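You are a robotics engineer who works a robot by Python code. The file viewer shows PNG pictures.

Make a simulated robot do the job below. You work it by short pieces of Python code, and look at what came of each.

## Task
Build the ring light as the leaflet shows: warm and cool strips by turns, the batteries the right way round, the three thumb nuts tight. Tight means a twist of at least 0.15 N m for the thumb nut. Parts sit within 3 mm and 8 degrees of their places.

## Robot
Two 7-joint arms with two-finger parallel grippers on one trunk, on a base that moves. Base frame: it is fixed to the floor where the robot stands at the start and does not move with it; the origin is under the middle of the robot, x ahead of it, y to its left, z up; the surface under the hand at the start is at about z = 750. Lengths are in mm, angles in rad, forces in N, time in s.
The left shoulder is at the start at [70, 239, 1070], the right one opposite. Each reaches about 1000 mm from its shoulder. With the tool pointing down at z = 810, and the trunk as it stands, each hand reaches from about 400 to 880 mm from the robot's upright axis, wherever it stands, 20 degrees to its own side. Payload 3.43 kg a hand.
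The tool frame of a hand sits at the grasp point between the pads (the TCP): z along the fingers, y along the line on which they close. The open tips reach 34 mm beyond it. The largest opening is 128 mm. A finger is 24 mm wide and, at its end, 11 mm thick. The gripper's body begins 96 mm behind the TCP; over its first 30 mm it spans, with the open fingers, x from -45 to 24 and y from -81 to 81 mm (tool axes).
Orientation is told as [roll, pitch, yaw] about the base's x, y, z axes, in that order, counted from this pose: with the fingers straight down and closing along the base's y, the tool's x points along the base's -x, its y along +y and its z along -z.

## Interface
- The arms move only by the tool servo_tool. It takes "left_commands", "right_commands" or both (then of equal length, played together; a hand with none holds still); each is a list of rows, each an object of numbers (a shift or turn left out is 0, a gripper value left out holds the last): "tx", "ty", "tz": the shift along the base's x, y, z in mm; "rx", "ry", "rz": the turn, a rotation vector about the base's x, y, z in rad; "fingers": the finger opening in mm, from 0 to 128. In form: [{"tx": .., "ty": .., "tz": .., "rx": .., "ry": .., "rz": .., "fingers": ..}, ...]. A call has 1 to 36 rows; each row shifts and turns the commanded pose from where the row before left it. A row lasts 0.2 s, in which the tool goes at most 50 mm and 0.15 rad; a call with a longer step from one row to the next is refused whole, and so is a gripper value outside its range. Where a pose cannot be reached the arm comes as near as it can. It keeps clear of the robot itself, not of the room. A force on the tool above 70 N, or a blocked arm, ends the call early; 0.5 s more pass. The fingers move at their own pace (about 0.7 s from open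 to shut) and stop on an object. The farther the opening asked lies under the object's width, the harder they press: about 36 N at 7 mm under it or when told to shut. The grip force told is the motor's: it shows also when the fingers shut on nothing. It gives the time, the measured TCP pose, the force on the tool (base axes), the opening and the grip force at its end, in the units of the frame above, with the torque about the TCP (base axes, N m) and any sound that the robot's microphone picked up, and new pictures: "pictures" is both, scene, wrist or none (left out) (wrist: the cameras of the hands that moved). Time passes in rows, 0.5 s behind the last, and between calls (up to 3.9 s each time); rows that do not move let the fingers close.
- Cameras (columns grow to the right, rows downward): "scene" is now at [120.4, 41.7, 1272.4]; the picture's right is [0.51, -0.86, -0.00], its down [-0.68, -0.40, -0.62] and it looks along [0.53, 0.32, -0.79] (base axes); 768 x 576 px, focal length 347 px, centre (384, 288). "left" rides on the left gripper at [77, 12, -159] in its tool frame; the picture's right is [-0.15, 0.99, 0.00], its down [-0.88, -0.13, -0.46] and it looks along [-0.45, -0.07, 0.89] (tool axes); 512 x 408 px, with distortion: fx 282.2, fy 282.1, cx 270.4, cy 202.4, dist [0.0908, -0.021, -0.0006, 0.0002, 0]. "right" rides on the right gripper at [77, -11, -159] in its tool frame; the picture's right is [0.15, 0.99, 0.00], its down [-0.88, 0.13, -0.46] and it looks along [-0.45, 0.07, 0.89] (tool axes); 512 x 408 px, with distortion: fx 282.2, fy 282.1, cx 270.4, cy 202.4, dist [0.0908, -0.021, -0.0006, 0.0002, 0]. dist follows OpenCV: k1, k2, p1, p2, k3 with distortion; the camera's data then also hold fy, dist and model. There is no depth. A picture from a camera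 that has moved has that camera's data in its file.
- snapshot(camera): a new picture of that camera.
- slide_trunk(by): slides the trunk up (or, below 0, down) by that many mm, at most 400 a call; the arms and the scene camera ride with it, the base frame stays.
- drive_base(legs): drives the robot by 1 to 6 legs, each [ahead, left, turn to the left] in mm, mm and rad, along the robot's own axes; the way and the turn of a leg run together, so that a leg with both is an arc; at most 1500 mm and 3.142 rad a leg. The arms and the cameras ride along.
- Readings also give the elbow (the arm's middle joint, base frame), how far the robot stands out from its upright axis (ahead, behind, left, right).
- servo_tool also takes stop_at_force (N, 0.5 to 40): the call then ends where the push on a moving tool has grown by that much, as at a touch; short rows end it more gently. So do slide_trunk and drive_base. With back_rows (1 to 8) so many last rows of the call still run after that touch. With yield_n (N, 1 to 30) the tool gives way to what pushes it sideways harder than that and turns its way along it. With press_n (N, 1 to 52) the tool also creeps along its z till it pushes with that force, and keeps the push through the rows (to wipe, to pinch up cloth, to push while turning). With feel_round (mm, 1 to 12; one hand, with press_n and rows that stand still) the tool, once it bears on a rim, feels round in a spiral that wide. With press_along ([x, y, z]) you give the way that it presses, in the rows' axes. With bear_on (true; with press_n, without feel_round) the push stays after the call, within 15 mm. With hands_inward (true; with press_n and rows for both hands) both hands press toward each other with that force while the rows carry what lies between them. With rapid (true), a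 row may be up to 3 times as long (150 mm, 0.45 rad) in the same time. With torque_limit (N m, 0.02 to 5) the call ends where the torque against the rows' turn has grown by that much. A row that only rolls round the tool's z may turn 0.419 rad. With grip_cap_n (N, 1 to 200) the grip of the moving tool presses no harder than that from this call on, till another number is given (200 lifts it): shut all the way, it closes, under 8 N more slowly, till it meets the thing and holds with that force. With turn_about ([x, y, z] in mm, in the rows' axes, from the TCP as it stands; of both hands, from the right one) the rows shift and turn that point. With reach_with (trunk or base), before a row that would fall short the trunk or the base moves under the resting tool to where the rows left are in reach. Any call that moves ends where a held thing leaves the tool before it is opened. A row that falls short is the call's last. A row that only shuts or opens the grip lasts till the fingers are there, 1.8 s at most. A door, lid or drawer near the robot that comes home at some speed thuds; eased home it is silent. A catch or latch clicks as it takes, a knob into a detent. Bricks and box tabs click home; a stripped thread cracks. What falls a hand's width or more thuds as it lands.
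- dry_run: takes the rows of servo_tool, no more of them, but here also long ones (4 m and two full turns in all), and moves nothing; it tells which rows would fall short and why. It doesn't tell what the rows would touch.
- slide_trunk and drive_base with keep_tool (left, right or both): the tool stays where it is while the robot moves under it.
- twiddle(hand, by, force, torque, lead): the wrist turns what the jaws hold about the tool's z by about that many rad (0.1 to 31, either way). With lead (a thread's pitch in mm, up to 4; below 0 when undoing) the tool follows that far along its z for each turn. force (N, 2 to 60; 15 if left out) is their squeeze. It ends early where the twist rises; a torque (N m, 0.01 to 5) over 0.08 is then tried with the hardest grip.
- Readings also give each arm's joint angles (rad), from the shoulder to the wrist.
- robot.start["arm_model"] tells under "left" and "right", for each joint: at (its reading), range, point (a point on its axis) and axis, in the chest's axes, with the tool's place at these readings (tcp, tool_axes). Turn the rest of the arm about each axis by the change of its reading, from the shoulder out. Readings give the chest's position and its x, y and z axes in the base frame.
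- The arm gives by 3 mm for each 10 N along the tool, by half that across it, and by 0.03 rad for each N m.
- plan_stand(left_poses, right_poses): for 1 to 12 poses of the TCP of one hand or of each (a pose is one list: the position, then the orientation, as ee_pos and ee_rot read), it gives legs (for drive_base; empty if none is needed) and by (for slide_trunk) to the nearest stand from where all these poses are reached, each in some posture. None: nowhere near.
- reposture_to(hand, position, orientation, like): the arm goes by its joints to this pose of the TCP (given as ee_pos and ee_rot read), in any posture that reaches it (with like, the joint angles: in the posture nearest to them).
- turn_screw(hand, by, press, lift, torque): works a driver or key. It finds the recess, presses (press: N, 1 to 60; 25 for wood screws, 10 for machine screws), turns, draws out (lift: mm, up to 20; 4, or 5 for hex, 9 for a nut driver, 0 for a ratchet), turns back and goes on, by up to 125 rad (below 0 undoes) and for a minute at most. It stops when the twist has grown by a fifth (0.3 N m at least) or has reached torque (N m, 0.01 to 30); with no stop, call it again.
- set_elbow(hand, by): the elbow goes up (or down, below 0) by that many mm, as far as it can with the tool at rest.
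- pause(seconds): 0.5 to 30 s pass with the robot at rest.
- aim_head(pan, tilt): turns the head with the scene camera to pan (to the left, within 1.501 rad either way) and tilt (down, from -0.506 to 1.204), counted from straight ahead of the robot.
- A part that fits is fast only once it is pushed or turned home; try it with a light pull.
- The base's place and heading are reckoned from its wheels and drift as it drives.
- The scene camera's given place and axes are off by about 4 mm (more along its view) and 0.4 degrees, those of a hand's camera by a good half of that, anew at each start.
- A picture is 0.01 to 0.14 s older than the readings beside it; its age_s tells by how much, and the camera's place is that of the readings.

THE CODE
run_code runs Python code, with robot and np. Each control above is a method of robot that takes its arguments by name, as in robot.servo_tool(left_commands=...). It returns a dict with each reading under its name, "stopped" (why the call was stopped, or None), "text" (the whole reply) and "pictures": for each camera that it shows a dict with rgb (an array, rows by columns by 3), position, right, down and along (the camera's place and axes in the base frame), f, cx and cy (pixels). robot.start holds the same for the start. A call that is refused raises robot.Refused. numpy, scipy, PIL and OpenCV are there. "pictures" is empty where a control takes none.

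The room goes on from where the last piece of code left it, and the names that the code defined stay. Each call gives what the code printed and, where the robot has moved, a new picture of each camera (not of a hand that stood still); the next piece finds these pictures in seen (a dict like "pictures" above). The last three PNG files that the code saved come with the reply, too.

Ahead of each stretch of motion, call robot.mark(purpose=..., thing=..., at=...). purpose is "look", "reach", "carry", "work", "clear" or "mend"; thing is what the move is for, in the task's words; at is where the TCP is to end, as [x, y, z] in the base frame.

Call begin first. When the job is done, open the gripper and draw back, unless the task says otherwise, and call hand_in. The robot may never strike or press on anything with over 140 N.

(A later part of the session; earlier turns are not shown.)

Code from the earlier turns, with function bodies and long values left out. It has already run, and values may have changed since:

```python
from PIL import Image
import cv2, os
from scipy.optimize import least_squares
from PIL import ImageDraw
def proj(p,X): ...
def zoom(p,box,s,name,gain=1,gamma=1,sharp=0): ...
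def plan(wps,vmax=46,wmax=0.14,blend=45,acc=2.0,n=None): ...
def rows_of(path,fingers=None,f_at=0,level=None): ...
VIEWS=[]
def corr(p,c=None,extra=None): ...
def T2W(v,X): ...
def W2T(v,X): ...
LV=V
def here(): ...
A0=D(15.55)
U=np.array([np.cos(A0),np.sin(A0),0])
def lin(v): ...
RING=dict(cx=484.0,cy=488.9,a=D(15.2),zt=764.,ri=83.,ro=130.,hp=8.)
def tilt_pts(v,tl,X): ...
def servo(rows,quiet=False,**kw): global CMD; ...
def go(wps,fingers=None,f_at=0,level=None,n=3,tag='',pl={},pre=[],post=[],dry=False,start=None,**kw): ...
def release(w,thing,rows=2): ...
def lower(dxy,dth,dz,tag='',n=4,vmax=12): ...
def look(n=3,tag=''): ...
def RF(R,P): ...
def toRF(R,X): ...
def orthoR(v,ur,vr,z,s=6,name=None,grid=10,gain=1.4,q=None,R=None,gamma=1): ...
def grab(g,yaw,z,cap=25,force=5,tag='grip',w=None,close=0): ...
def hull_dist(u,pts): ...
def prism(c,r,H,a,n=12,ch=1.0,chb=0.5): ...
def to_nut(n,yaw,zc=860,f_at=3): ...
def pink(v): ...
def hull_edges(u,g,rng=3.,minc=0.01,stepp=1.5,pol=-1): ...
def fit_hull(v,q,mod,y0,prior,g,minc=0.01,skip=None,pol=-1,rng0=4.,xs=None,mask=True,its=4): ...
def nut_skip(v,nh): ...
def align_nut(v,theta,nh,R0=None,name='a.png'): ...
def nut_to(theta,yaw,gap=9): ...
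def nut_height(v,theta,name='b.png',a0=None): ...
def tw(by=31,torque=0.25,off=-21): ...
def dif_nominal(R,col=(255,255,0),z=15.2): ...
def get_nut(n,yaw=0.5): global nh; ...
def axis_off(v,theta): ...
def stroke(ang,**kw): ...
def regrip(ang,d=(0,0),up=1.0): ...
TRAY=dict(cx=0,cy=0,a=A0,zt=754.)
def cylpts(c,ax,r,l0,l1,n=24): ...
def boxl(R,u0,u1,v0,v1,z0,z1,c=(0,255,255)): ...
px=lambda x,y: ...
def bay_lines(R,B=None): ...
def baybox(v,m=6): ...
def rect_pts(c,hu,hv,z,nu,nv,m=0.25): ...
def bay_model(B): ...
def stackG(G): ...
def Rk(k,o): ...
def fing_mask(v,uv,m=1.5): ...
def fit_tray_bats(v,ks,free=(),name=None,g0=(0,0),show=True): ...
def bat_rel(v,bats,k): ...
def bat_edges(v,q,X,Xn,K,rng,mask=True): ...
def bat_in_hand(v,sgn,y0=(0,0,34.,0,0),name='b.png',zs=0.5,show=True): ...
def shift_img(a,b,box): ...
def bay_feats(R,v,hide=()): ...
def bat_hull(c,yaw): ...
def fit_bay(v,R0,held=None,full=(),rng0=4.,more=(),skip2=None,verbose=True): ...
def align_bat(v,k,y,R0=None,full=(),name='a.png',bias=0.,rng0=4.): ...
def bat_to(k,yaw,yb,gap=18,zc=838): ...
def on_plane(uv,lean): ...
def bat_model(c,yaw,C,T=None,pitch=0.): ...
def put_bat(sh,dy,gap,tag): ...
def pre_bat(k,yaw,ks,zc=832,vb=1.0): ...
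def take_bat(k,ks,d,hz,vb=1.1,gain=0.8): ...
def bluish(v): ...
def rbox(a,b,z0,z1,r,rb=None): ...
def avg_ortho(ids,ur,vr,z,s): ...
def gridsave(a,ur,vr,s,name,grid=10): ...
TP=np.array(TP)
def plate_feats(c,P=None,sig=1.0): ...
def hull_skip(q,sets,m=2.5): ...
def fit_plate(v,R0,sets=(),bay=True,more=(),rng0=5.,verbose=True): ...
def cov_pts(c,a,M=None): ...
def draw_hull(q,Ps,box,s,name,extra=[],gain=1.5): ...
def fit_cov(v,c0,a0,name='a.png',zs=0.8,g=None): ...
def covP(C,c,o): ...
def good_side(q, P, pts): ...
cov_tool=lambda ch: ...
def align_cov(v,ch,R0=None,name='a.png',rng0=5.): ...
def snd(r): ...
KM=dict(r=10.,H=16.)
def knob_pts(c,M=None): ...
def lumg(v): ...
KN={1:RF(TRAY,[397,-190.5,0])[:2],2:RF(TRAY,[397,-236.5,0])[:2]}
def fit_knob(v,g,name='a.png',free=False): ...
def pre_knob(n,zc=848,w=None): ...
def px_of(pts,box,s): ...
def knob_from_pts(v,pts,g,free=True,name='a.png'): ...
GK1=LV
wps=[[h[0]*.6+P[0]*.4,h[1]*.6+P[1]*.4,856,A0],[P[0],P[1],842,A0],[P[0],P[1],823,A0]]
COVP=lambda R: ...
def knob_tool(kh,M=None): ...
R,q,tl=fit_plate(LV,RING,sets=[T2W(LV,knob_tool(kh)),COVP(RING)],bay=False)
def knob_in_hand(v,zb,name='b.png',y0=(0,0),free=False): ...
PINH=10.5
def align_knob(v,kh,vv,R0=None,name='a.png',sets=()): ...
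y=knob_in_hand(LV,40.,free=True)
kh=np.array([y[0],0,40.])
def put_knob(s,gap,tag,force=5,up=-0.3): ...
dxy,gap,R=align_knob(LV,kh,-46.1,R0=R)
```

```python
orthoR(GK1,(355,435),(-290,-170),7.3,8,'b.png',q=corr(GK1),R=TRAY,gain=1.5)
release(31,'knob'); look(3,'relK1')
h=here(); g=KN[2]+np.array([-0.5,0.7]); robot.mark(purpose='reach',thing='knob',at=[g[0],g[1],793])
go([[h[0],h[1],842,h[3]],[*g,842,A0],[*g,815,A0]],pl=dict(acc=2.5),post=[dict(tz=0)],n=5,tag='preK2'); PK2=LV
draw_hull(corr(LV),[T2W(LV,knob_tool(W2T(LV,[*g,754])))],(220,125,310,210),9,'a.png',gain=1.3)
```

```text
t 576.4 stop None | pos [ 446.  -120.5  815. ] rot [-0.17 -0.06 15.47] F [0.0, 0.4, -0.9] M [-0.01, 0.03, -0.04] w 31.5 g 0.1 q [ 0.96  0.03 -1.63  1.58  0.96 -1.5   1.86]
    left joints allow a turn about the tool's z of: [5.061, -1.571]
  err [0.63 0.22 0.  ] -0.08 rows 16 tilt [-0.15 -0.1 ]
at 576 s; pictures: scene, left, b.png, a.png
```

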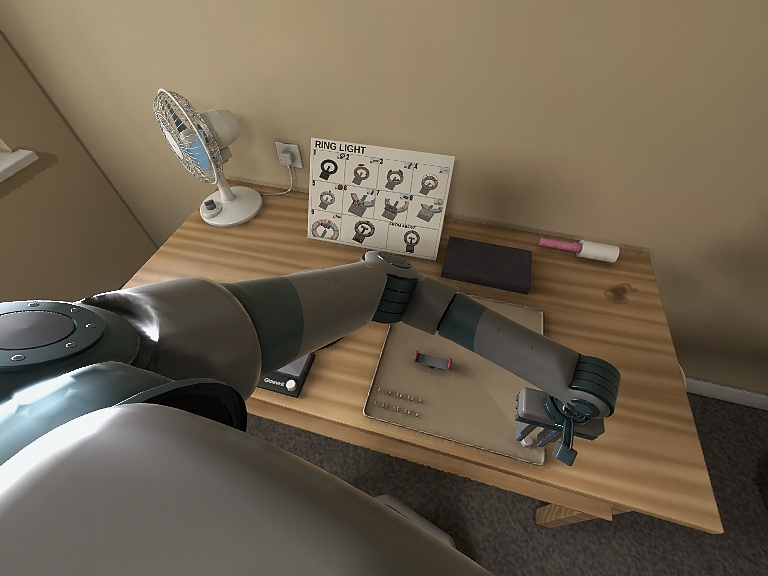

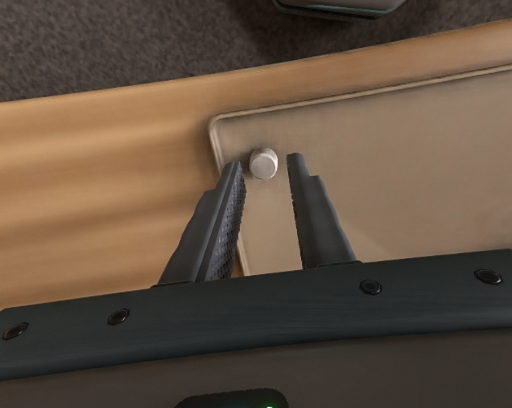

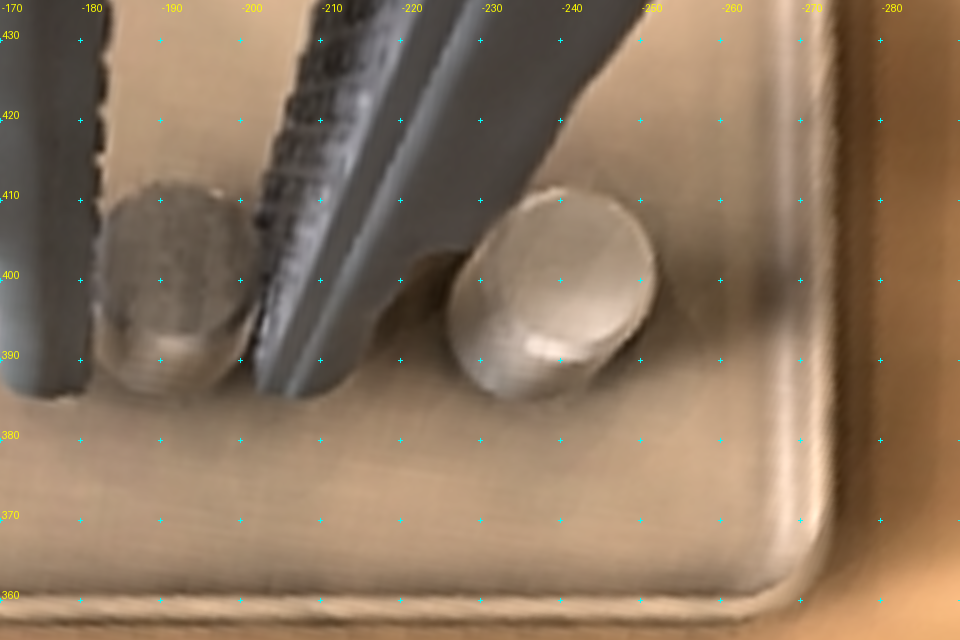

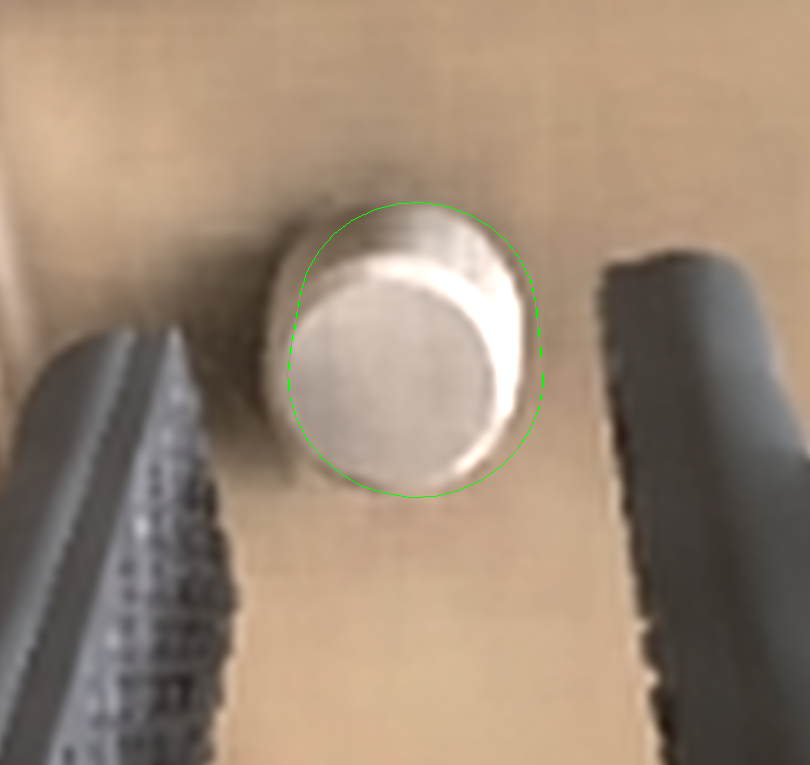

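```python
yk=knob_from_pts(LV,px_of([(400,202),(460,218),(508,265),(525,340),(517,415),(472,475),(395,494),(320,470),(275,415),(265,345),(285,265),(335,217)],(220,125),9),g,free=False,name=None)
h=here(); gg=h[:2]+(yk[:2]-h[:2])*0.85
ok=grab(gg,h[3],793.5,cap=30,tag='gripK2',w=27.5); look(5,'gripK2'); GK2=LV
zoom(LV,(220,125,310,210),9,'a.png',1.4)
```

```text
knob [ 445.21 -122.39   10.52   16.98] [-1.2 -0.8  0.5  1.7  0.4  0.7 -0.9 -0.9 -0.2  2.   1.5 -0.5  0.5 -0.2] in tool [ 1.33 -1.43 61.  ]
t 577.8 stop None | pos [ 445.5 -123.6  792.3] rot [-0.06 -0.06 15.36] F [-0.2, 0.0, -0.3] M [-0.02, 0.05, 0.01] w 27.1 g 0.1 q [ 0.93  0.01 -1.64  1.52  0.93 -1.47  1.83]
    left joints allow a turn about the tool's z of: [5.061, -1.571]
t 578.7 stop None | pos [ 445.1 -123.6  792.4] rot [-0.23  0.06 15.7 ] F [-0.3, -0.9, 0.7] M [-0.01, -0.02, 0.0] w 20.2 g 28.0 q [ 0.93  0.02 -1.64  1.52  0.93 -1.47  1.84]
    left joints allow a turn about the tool's z of: [5.061, -1.571]
at 579 s; pictures: scene, left, a.png
```

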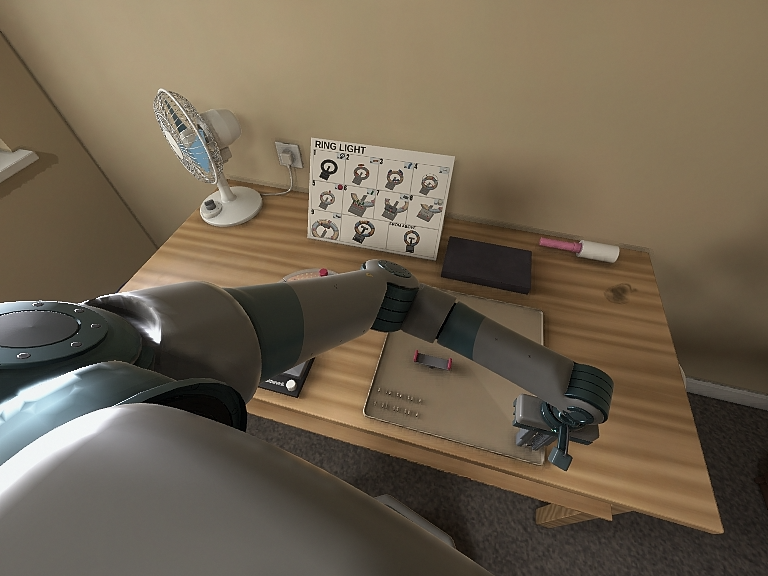

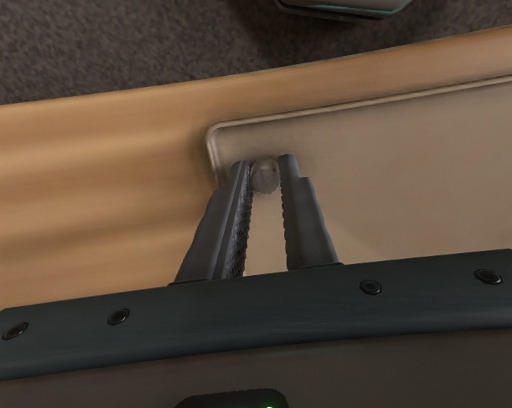

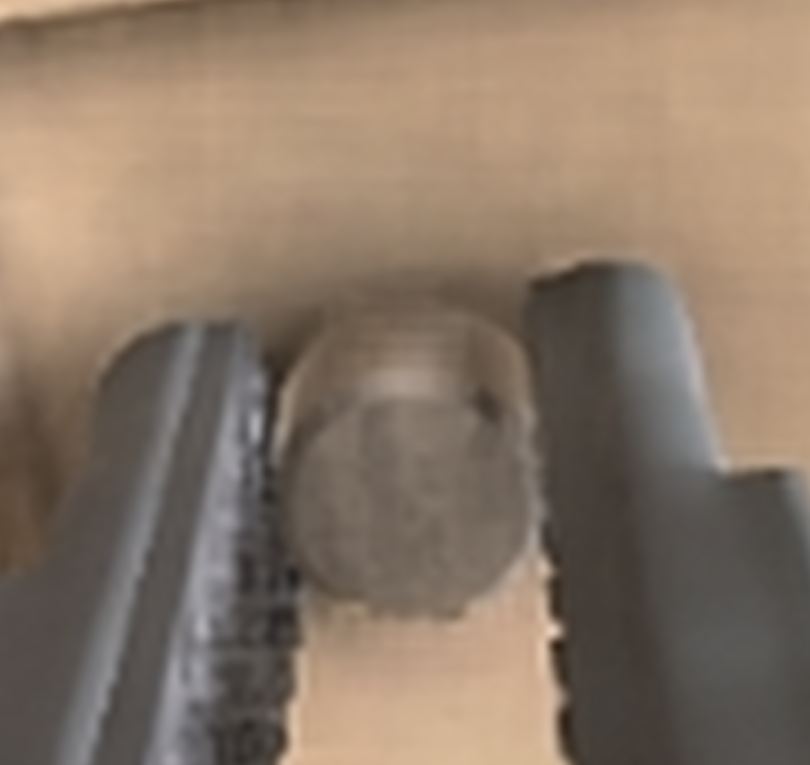

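```python
h=here(); P=RF(RING,[-221,46.1,0]); robot.mark(purpose='carry',thing='knob',at=[P[0],P[1],801])
wps=[[h[0],h[1],836,h[3]],[P[0],P[1],836,A0],[P[0],P[1],820,A0]]
rows=rows_of(plan([h]+[np.array(w) for w in wps],acc=2.5)); t=robot.dry_run(left_commands=rows)['text']; print(t)
if 'every row' in t:
    go(wps,pl=dict(acc=2.5),post=[dict(tz=0)],n=8,tag='khov2')
    y=knob_in_hand(LV,38.6,free=True); kh=np.array([y[0],0,38.6])
    K1P=lambda R:RF(R,prism([-221,-46,17],10.5,17,0,n=16))
    dxy,gap,R=align_knob(LV,kh,46.1,R0=R,sets=[K1P(R)])
```

```text
every row is in reach
t 583.4 stop None | pos [259.  475.5 819.4] rot [-0.4  -0.17 15.81] F [0.2, -0.3, -0.1] M [-0.01, 0.0, 0.02] w 20.2 g 28.3 q [ 0.78  1.51 -1.79  2.2   0.79 -0.85  1.28]
    left joints allow a turn about the tool's z of: [4.189, -1.745]
  err [-1.28  4.82 -0.6 ] 0.26 rows 18 tilt [-0.34 -0.27]
knob in hand [-0.3  -0.05 10.36 17.06] 38 0.2
ring {'cx': 485.78, 'cy': 485.94, 'a': 15.89, 'zt': 761.47} tilt [0.02 0.  ] sd [0.364 0.654 0.003 0.676] groups 4 edges [(133, 0.1)]
knob from its seat u,v,z [ 0.45  5.67 19.34]
at 583 s; pictures: scene, left, b.png, a.png
```

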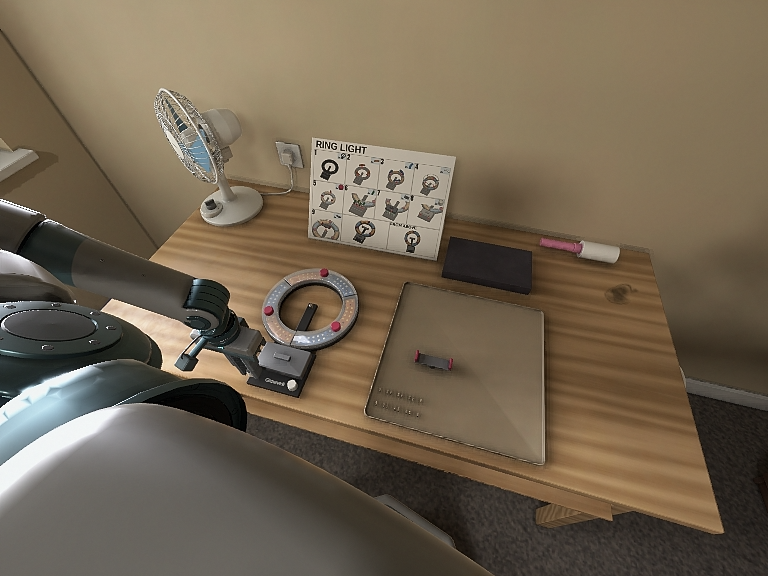

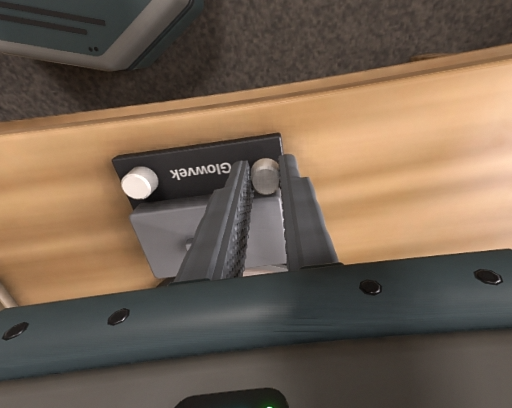

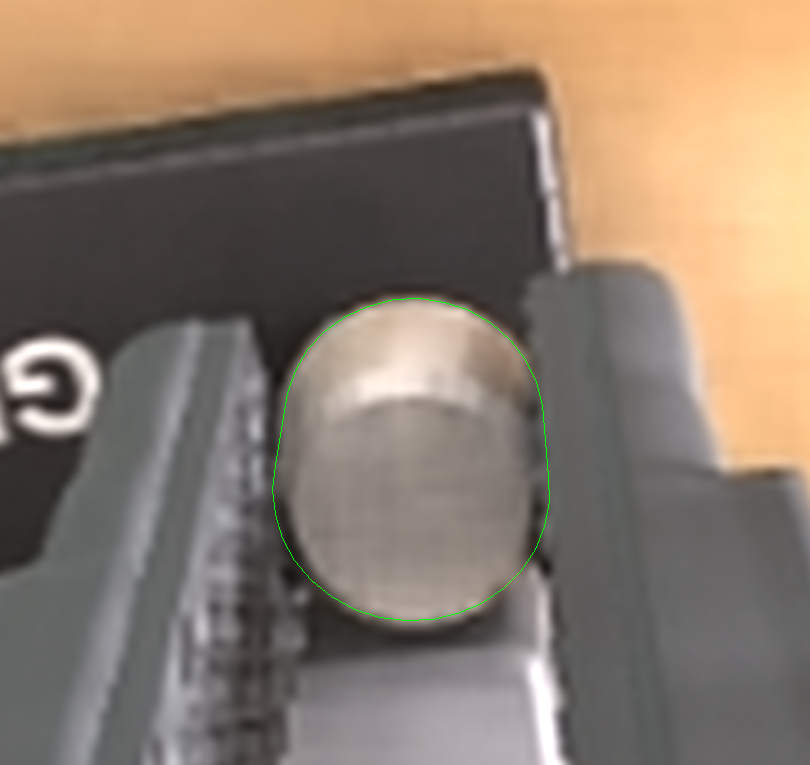

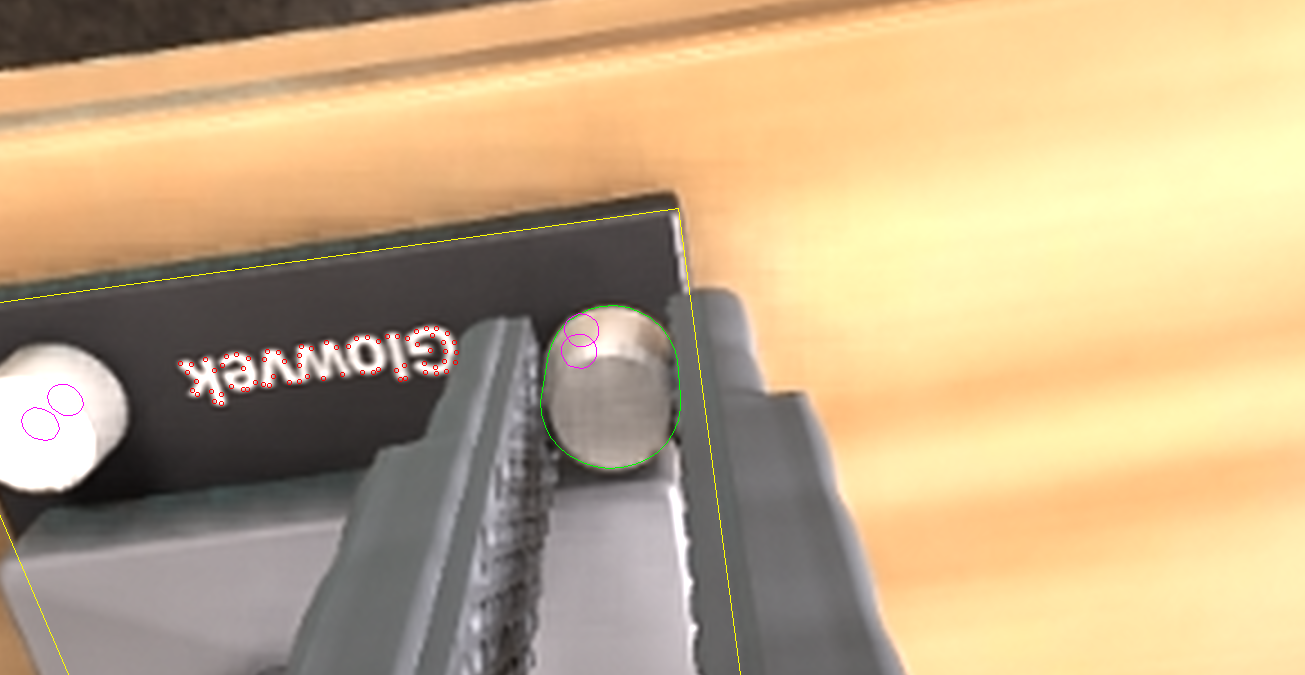

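```python
lower((dxy-0.35*U[:2])*0.88,0,-(gap-PINH-3.5),tag='klow2',n=5)
dxy,gap,R=align_knob(LV,kh,46.1,R0=R,sets=[K1P(R)])
```

```text
t 584.2 stop None | pos [260.5 468.2 813.5] rot [-0.4  -0.17 15.81] F [0.4, 1.0, 0.2] M [0.0, 0.03, 0.03] w 20.2 g 28.5 q [ 0.78  1.49 -1.79  2.2   0.77 -0.86  1.3 ]
    left joints allow a turn about the tool's z of: [4.363, -1.745]
  err [ 0.81 -2.31 -0.56] 0.0 rows 3 tilt [-0.34 -0.27]
ring {'cx': 486.26, 'cy': 485.18, 'a': 15.78, 'zt': 761.22} tilt [ 0.01 -0.  ] sd [0.412 0.668 0.003 0.767] groups 3 edges [(109, 0.1)]
knob from its seat u,v,z [-0.44 -1.3  13.68]
at 584 s; pictures: scene, left, a.png
```

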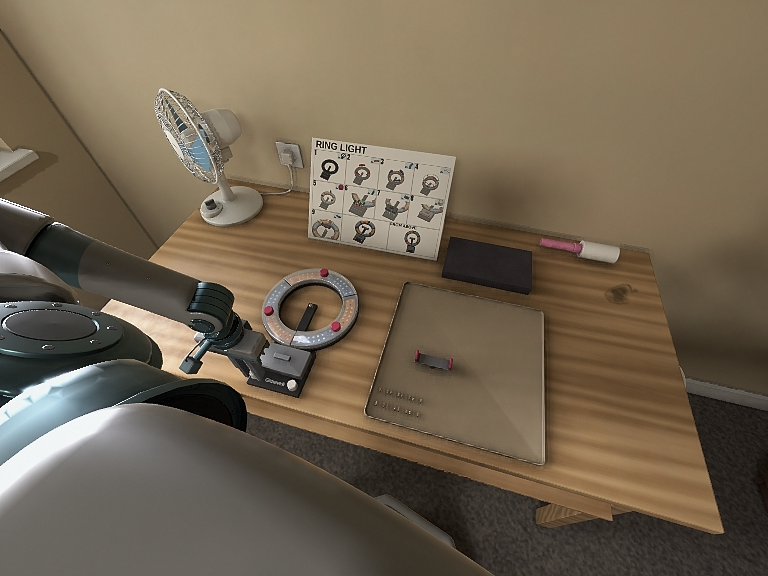

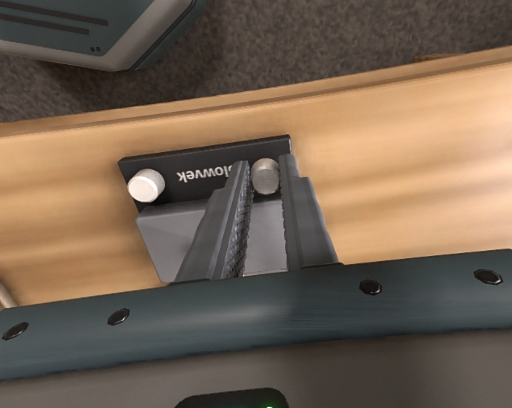

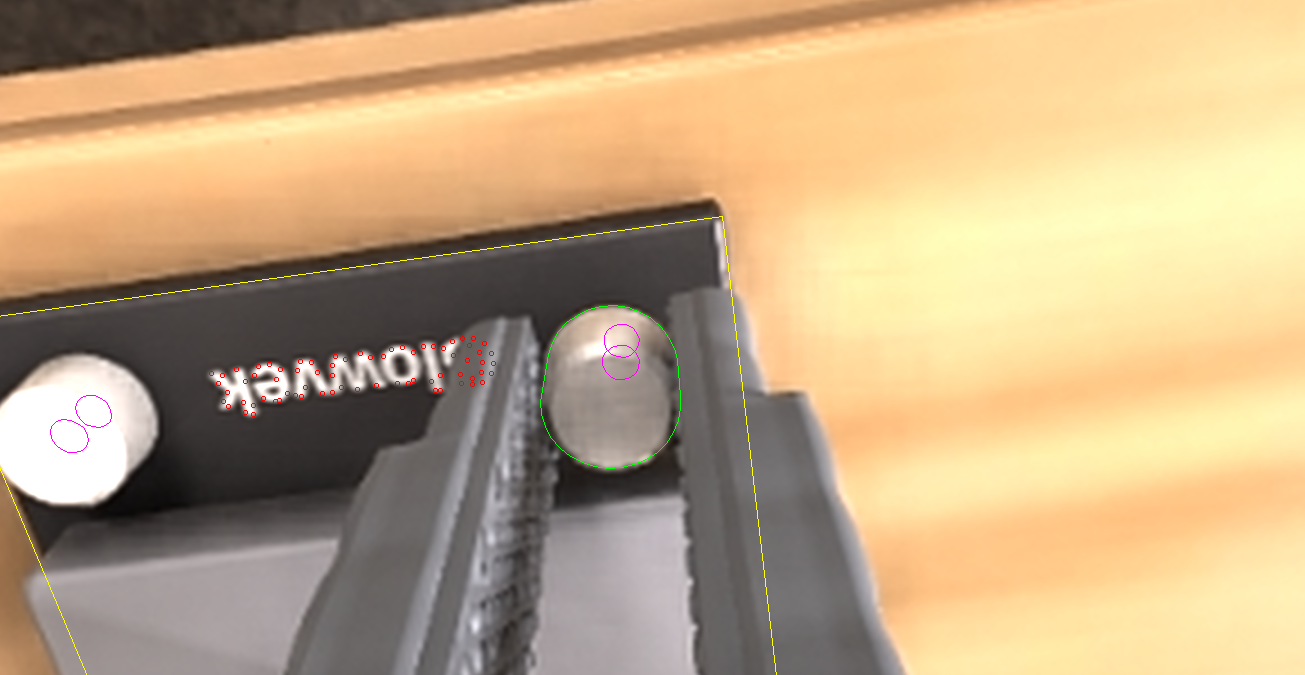

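```python
r=put_knob((dxy-0.35*U[:2])*0.8,gap,'kin2')
dxy,gap,R=align_knob(LV,kh,46.1,R0=R,sets=[K1P(R)])
```

```text
t 586.0 stop stopped in row 6 (left hand): the force on the tool changed by as much as was asked; the commanded pose now lies on the row's line, as far along as the tool got | pos [261.6 467.2 809.8] rot [-0.4  -0.17 15.81] F [1.4, 0.1, 0.4] M [0.07, -0.03, 0.01] w 20.2 g 28.7 q [ 0.77  1.48 -1.78  2.19  0.77 -0.85  1.31]
    left joints allow a turn about the tool's z of: [4.363, -1.745] | stopped in row 6 (left hand): the force on the tool changed by as much as was asked; the commanded pose now lies on the row's line, as far along as the tool got
ring {'cx': 486.42, 'cy': 484.86, 'a': 15.8, 'zt': 760.93} tilt [-0.   -0.01] sd [0.41  0.67  0.003 0.775] groups 4 edges [(109, 0.1)]
knob from its seat u,v,z [ 0.29 -2.16 10.27]
at 586 s; pictures: scene, left, a.png
```

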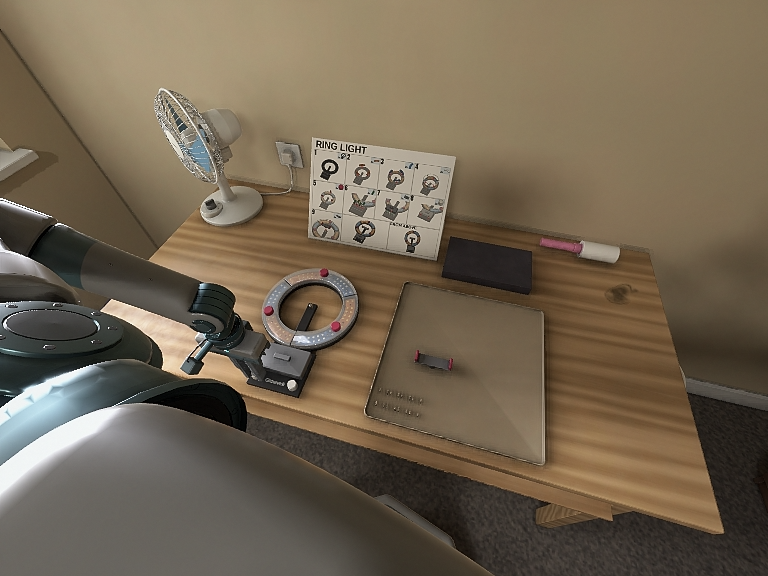

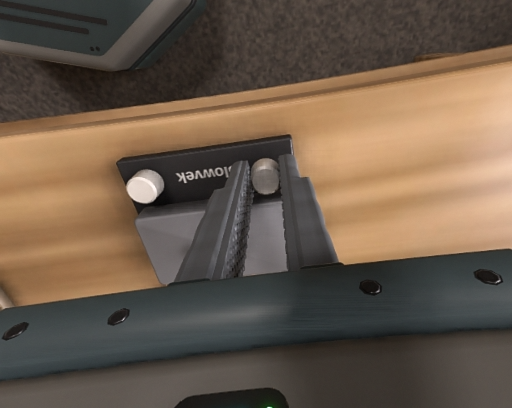

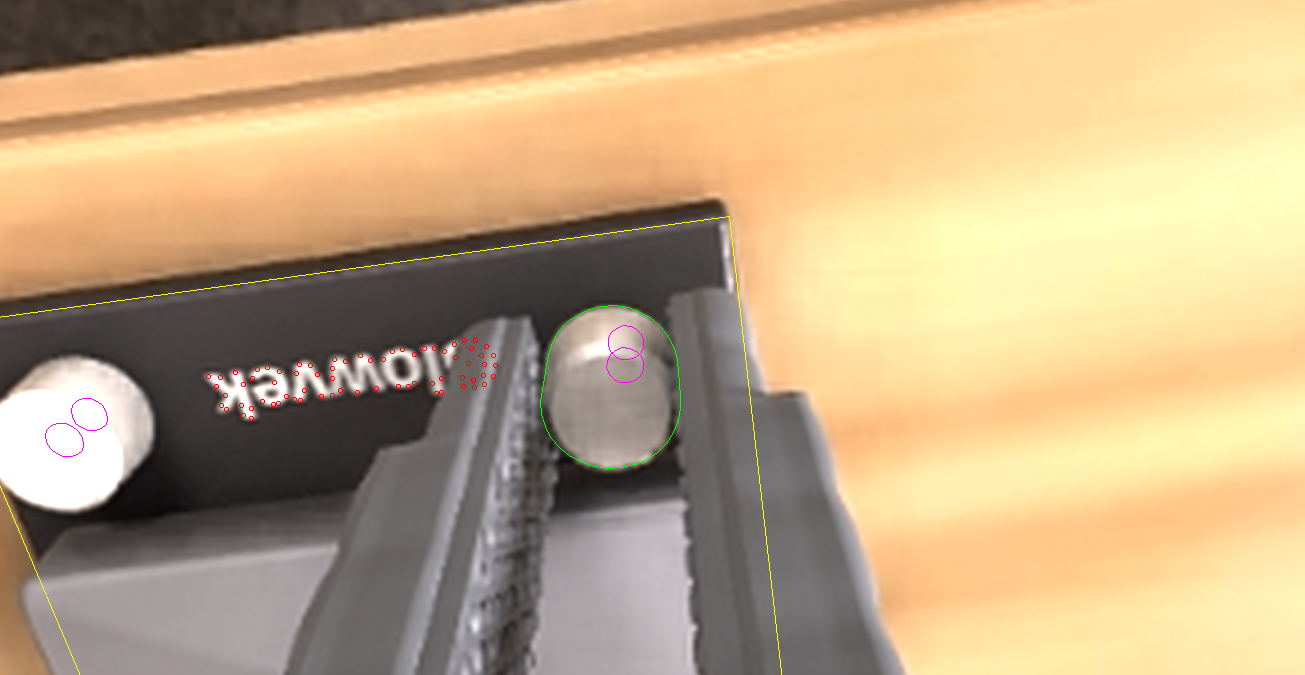

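```python
s=(dxy-0.35*U[:2])*1.0
r=servo([dict(tx=s[0]*.6,ty=s[1]*.6,tz=0.8),dict(tx=s[0]*.4,ty=s[1]*.4,tz=0),dict(tz=0)]+[dict(tz=-2)]*8,stop_at_force=5); look(5,'kin2b')
dxy,gap,R=align_knob(LV,kh,46.1,R0=R,sets=[K1P(R)])
```

```text
t 588.6 stop stopped in row 11 (left hand): the force on the tool changed by as much as was asked; the commanded pose now lies on the row's line, as far along as the tool got | pos [259.4 468.9 800.5] rot [-0.46 -0.11 15.81] F [0.2, 1.1, -0.5] M [0.01, 0.08, 0.0] w 20.2 g 28.6 q [ 0.75  1.47 -1.79  2.17  0.75 -0.84  1.32]
    left joints allow a turn about the tool's z of: [4.363, -1.745] | heard: snap | stopped in row 11 (left hand): the force on the tool changed by as much as was asked; the commanded pose now lies on the row's line, as far along as the tool got
ring {'cx': 485.64, 'cy': 485.02, 'a': 15.8, 'zt': 761.27} tilt [ 0.01 -0.  ] sd [0.416 0.673 0.003 0.747] groups 3 edges [(107, 0.11)]
knob from its seat u,v,z [-0.7  -0.3   0.63]
at 589 s; pictures: scene, left, a.png
```

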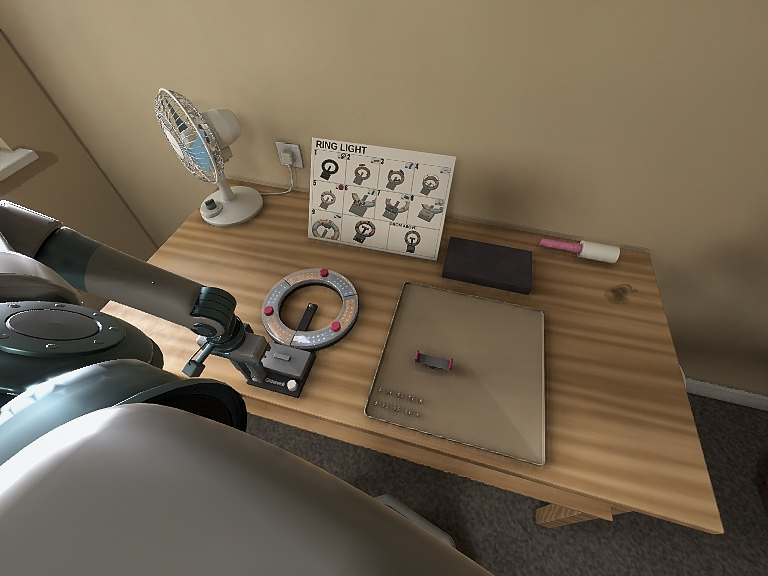

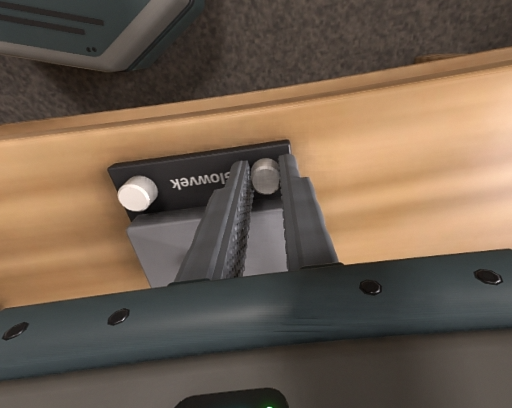

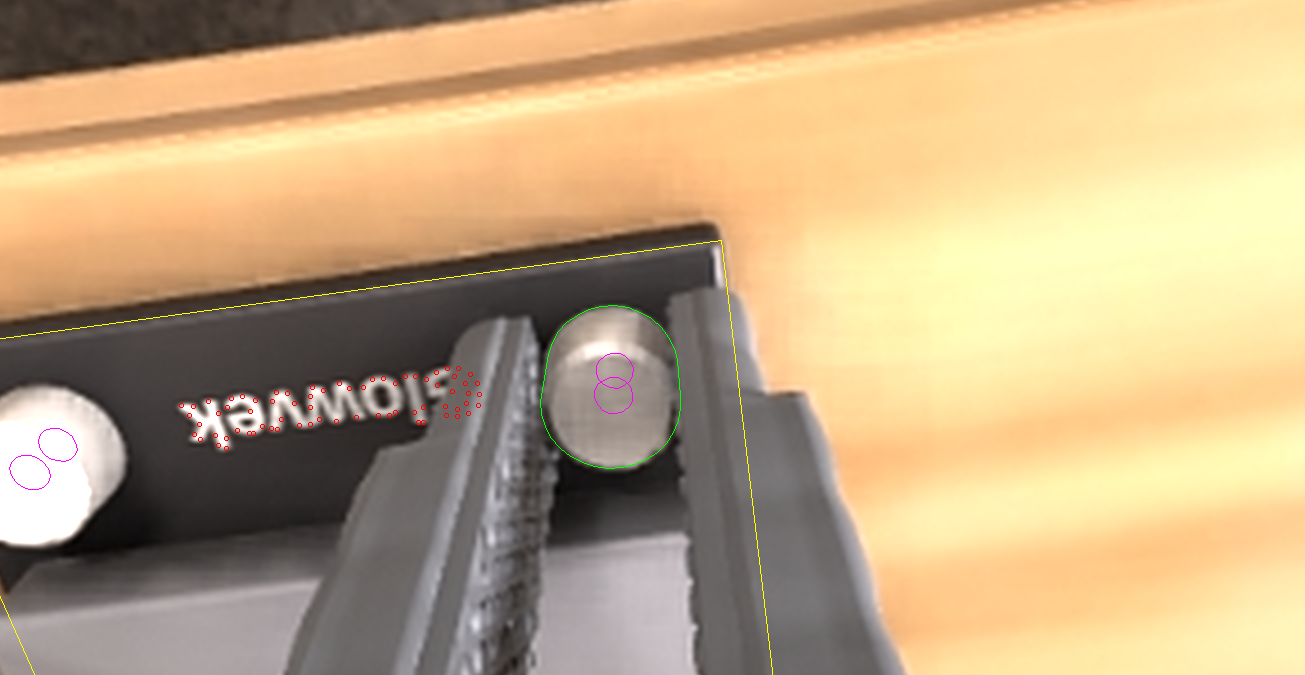

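```python
Pc=RF(TRAY,[521.5,-11.5,18]); ims=[]
for i,v in enumerate(VIEWS):
    q=corr(v); u=proj(q,Pc)
    if 12<u[0]<500 and 0<u[1]<290-u[0]*.1 and not fing_mask(v,u[None])[0]:
        print(i,v['tag'],u.round(0),toRF(TRAY,q['position']).round(0)); 
        uu=proj(q,RF(TRAY,[[a,b,z] for a in(508,535) for b in(-58,34) for z in(0,40)])); c=(uu.max(0)+uu.min(0))/2; hw=max((uu.max(0)-uu.min(0)).max()/2,30)
        ims.append((i,zoom(v,(c[0]-hw,c[1]-hw,c[0]+hw,c[1]+hw),440/(2*hw),None,1.6).resize((440,440))))
for name,part in(('a.png',ims[:9]),('b.png',ims[9:18])):
    if not part: continue
    I=Image.new('RGB',(440*3,440*3)); dr=ImageDraw.Draw(I)
    for k,(i,im) in enumerate(part): I.paste(im,((k%3)*440,(k//3)*440)); dr.text(((k%3)*440+4,(k//3)*440+4),str(i),fill=(255,0,0))
    I.save(name)
```

```text
0 start [ 15. 181.] [518. 365. 387.]
44 preD3 [186. 178.] [596.  62. 221.]
45 grip [174. 190.] [598.  58. 193.]
49 preD2 [ 96. 190.] [663.  60. 216.]
50 grip [ 70. 205.] [666.  58. 191.]
71 preN2 [285. 225.] [407.  25. 211.]
72 grip [287. 246.] [403.  27. 191.]
83 grip [351. 218.] [404. -23. 189.]
131 preCov [437.  10.] [422. -16. 227.]
142 trunk [434. 217.] [ 325. -177.  313.]
at 589 s; pictures: a.png, b.png
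```

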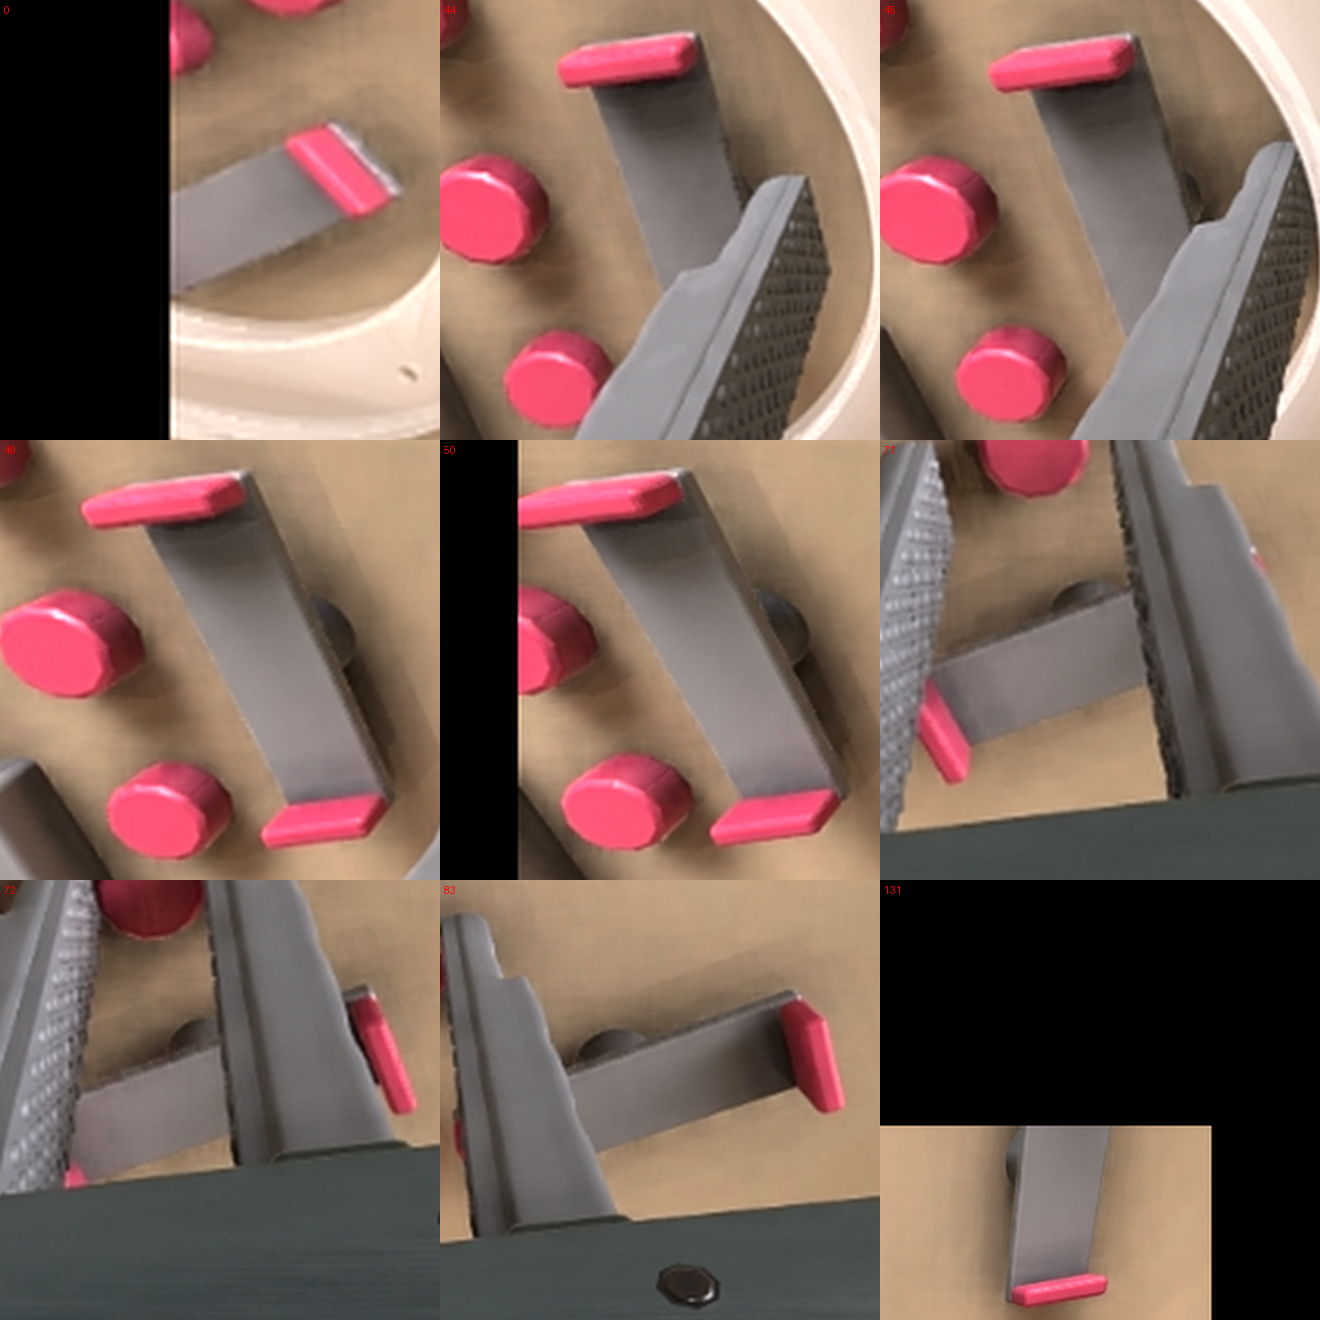

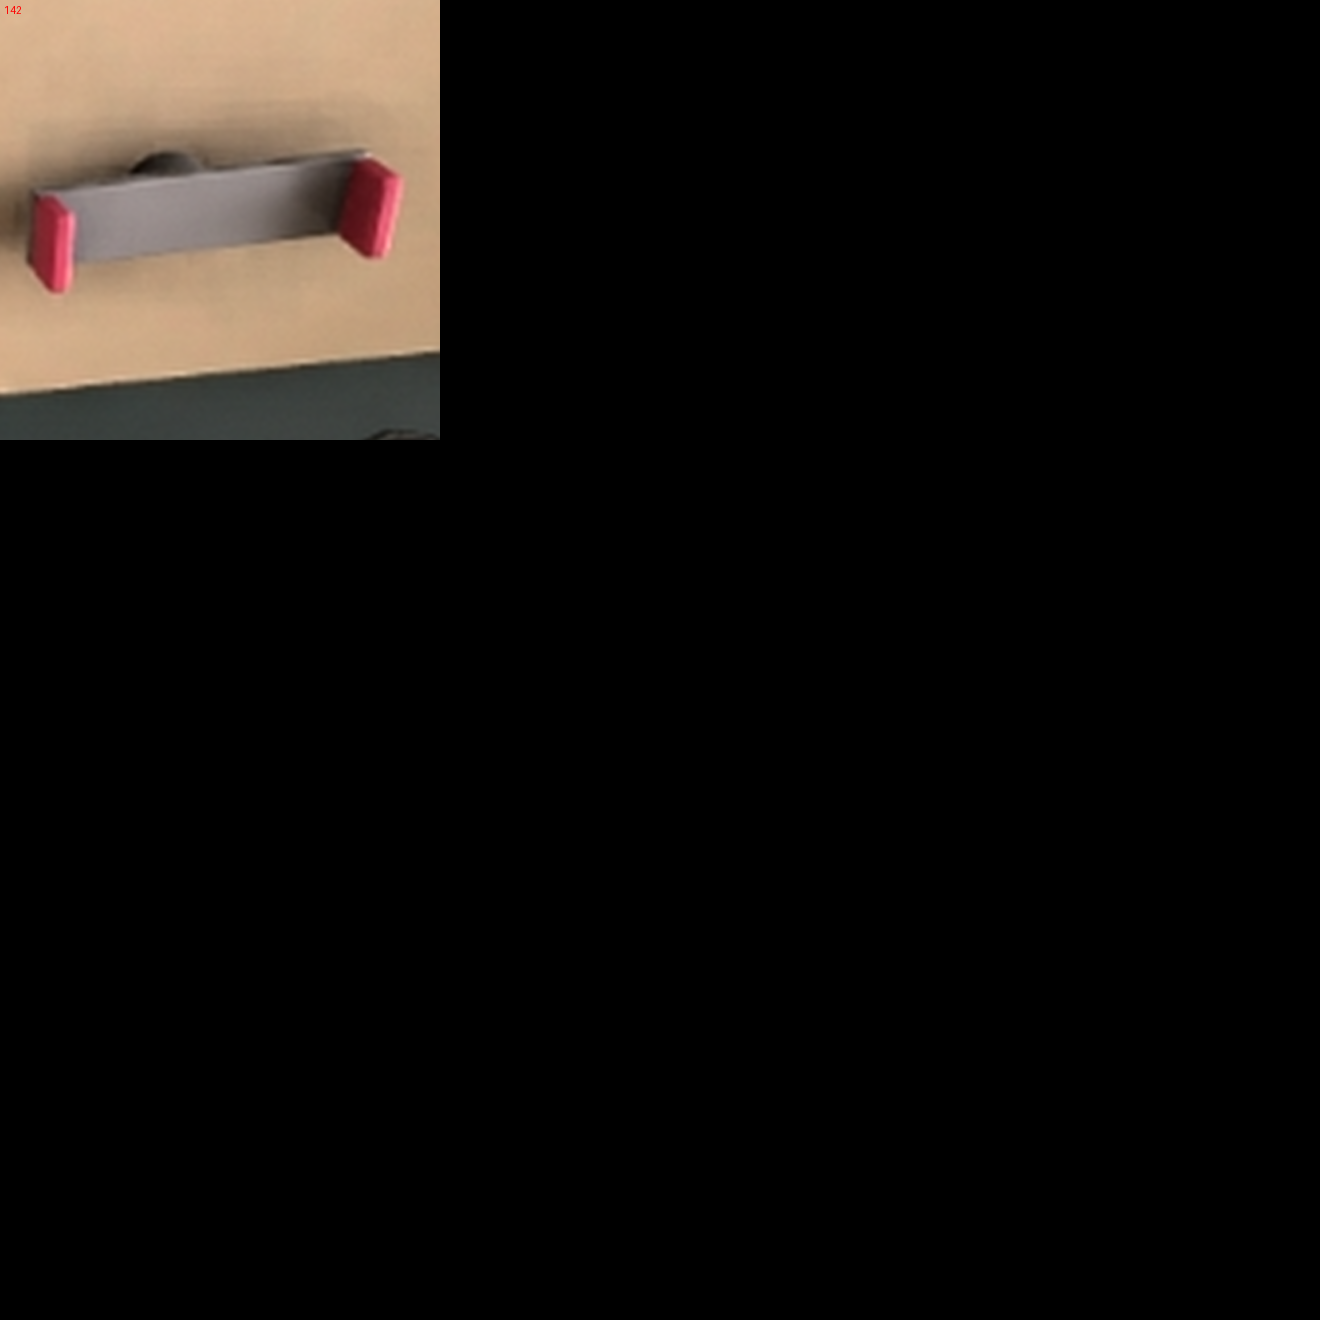

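```python
CL=dict(dv=40.,hw=12.,ht=2.5,z0=19.,z1=36.,r=1.8); lk=['dv','hw','ht','z0','z1','r']
def jaw_pts(Rc,s,M=None):
    M=M or CL; return RF(Rc,rbox(M['hw'],M['ht'],M['z0'],M['z1'],min(M['r'],M['ht']-.01))+[0,s*M['dv'],0])
def clR(c,o=(0,0,0)):
    P=RF(TRAY,[c[0]+o[0],c[1]+o[1],o[2]]); return dict(cx=P[0],cy=P[1],zt=P[2],a=A0+c[2]/100)
def jaw_blob(v,q,Rc,s,M=None):
    """outline of the red patch nearest to the predicted jaw"""
    pk=pink(v); u=proj(q,jaw_pts(Rc,s,M)); c=u.mean(0)
    if not(5<c[0]<507 and 5<c[1]<295): return None
    n,lab,st,cen=cv2.connectedComponentsWithStats((pk>0.16).astype(np.uint8))
    k=1+np.argmin(np.linalg.norm(cen[1:]-c,axis=1)); return cen[k]-c if np.linalg.norm(cen[k]-c)<15 else None
obsv=[(44,1),(45,1),(49,1),(49,-1),(50,-1),(83,1),(131,-1),(133,-1),(142,1),(142,-1),(63,1),(64,1),(72,1),(0,1)]
ids=sorted({i for i,s in obsv}); c0=np.array([521.5,-11.5,0.]); off=np.zeros((len(ids),3))
for it in range(6):
    ob=[]
    for i,s in obsv:
        v=VIEWS[i]; q=corr(v); Rc=clR(c0,off[ids.index(i)]); u=proj(q,jaw_pts(Rc,s))
        if it<2:
            d=jaw_blob(v,q,Rc,s); u=u+(0 if d is None else d)
        pts,n=hull_edges(u,pink(v),4. if it<3 else 2.,0.03); ob.append(pts[~fing_mask(v,pts,2)] if len(pts) else pts)
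    def f(x):
        M=dict(zip(lk,x)); o=x[9:].reshape(-1,3); res=[o.ravel()/0.8,[(x[5]-1.8)/.5]]
        for (i,s),p in zip(obsv,ob):
            if len(p): res.append(hull_dist(proj(corr(VIEWS[i]),jaw_pts(clR(x[6:9],o[ids.index(i)]),s,M)),p)/1.0)
        return np.concatenate(res)
    s_=least_squares(f,np.r_[[CL[k] for k in lk],c0,off.ravel()],loss='soft_l1'); CL=dict(zip(lk,s_.x)); c0=s_.x[6:9]; off=s_.x[9:].reshape(-1,3)
sd=np.sqrt(np.diag(np.linalg.pinv(s_.jac.T@s_.jac))); print({k:round(float(x),2) for k,x in CL.items()},c0.round(2),sd[:9].round(2),dict(zip(ids,off.round(1).tolist())),[len(o) for o in ob],np.median(np.abs(s_.fun)))
CLO={i:off[k].copy() for k,i in enumerate(ids)}; CLC=c0.copy()
CP=dict(a=12.,b=43.5,z0=15.5,z1=CL['z0']+1,rs=9.5)
def clamp_draw(v,q,Rc,name,s=7,extra=[]):
    Ps=[jaw_pts(Rc,1),jaw_pts(Rc,-1)]; u=proj(q,np.vstack(Ps+[RF(Rc,[[0,0,0]])])); b=(int(max(0,u[:,0].min()-15)),int(max(0,u[:,1].min()-15)),int(min(512,u[:,0].max()+15)),int(min(310,u[:,1].max()+15)))
    th=np.linspace(0,2*np.pi,33)
    draw_hull(q,Ps,b,s,name,extra=extra+boxl(Rc,-CP['a'],CP['a'],-CP['b'],CP['b'],CP['z0'],CP['z1'])+[(RF(Rc,np.c_[CP['rs']*np.cos(th),CP['rs']*np.sin(th),0*th]),(255,255,0))],gain=1.7)
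for i,nm in((49,'a.png'),(83,'b.png'),(131,'c.png')): clamp_draw(VIEWS[i],corr(VIEWS[i]),clR(CLC,CLO[i]),nm)
```

```text
{'dv': 40.92, 'hw': 12.87, 'ht': 2.88, 'z0': 18.17, 'z1': 31.04, 'r': 1.98} [521.76 -12.36  -0.32] [0.12 0.13 0.05 0.52 0.5  0.25 0.32 0.31 0.24] {0: [-0.3, 1.0, -1.0], 44: [0.1, -0.8, 0.1], 45: [-0.4, -1.0, 0.5], 49: [0.2, -0.5, -0.4], 50: [0.0, -0.1, 0.1], 63: [0.2, 0.1, -0.0], 64: [1.0, 0.2, 0.3], 72: [0.4, 0.2, 0.3], 83: [0.5, -0.4, 0.3], 131: [-1.2, 0.8, -0.8], 133: [0.1, 0.5, 0.1], 142: [-1.0, -0.0, 0.1]} [67, 79, 76, 63, 73, 68, 77, 90, 43, 38, 54, 50, 31, 43] 0.0985107206001401
at 589 s; pictures: a.png, b.png, c.png
```

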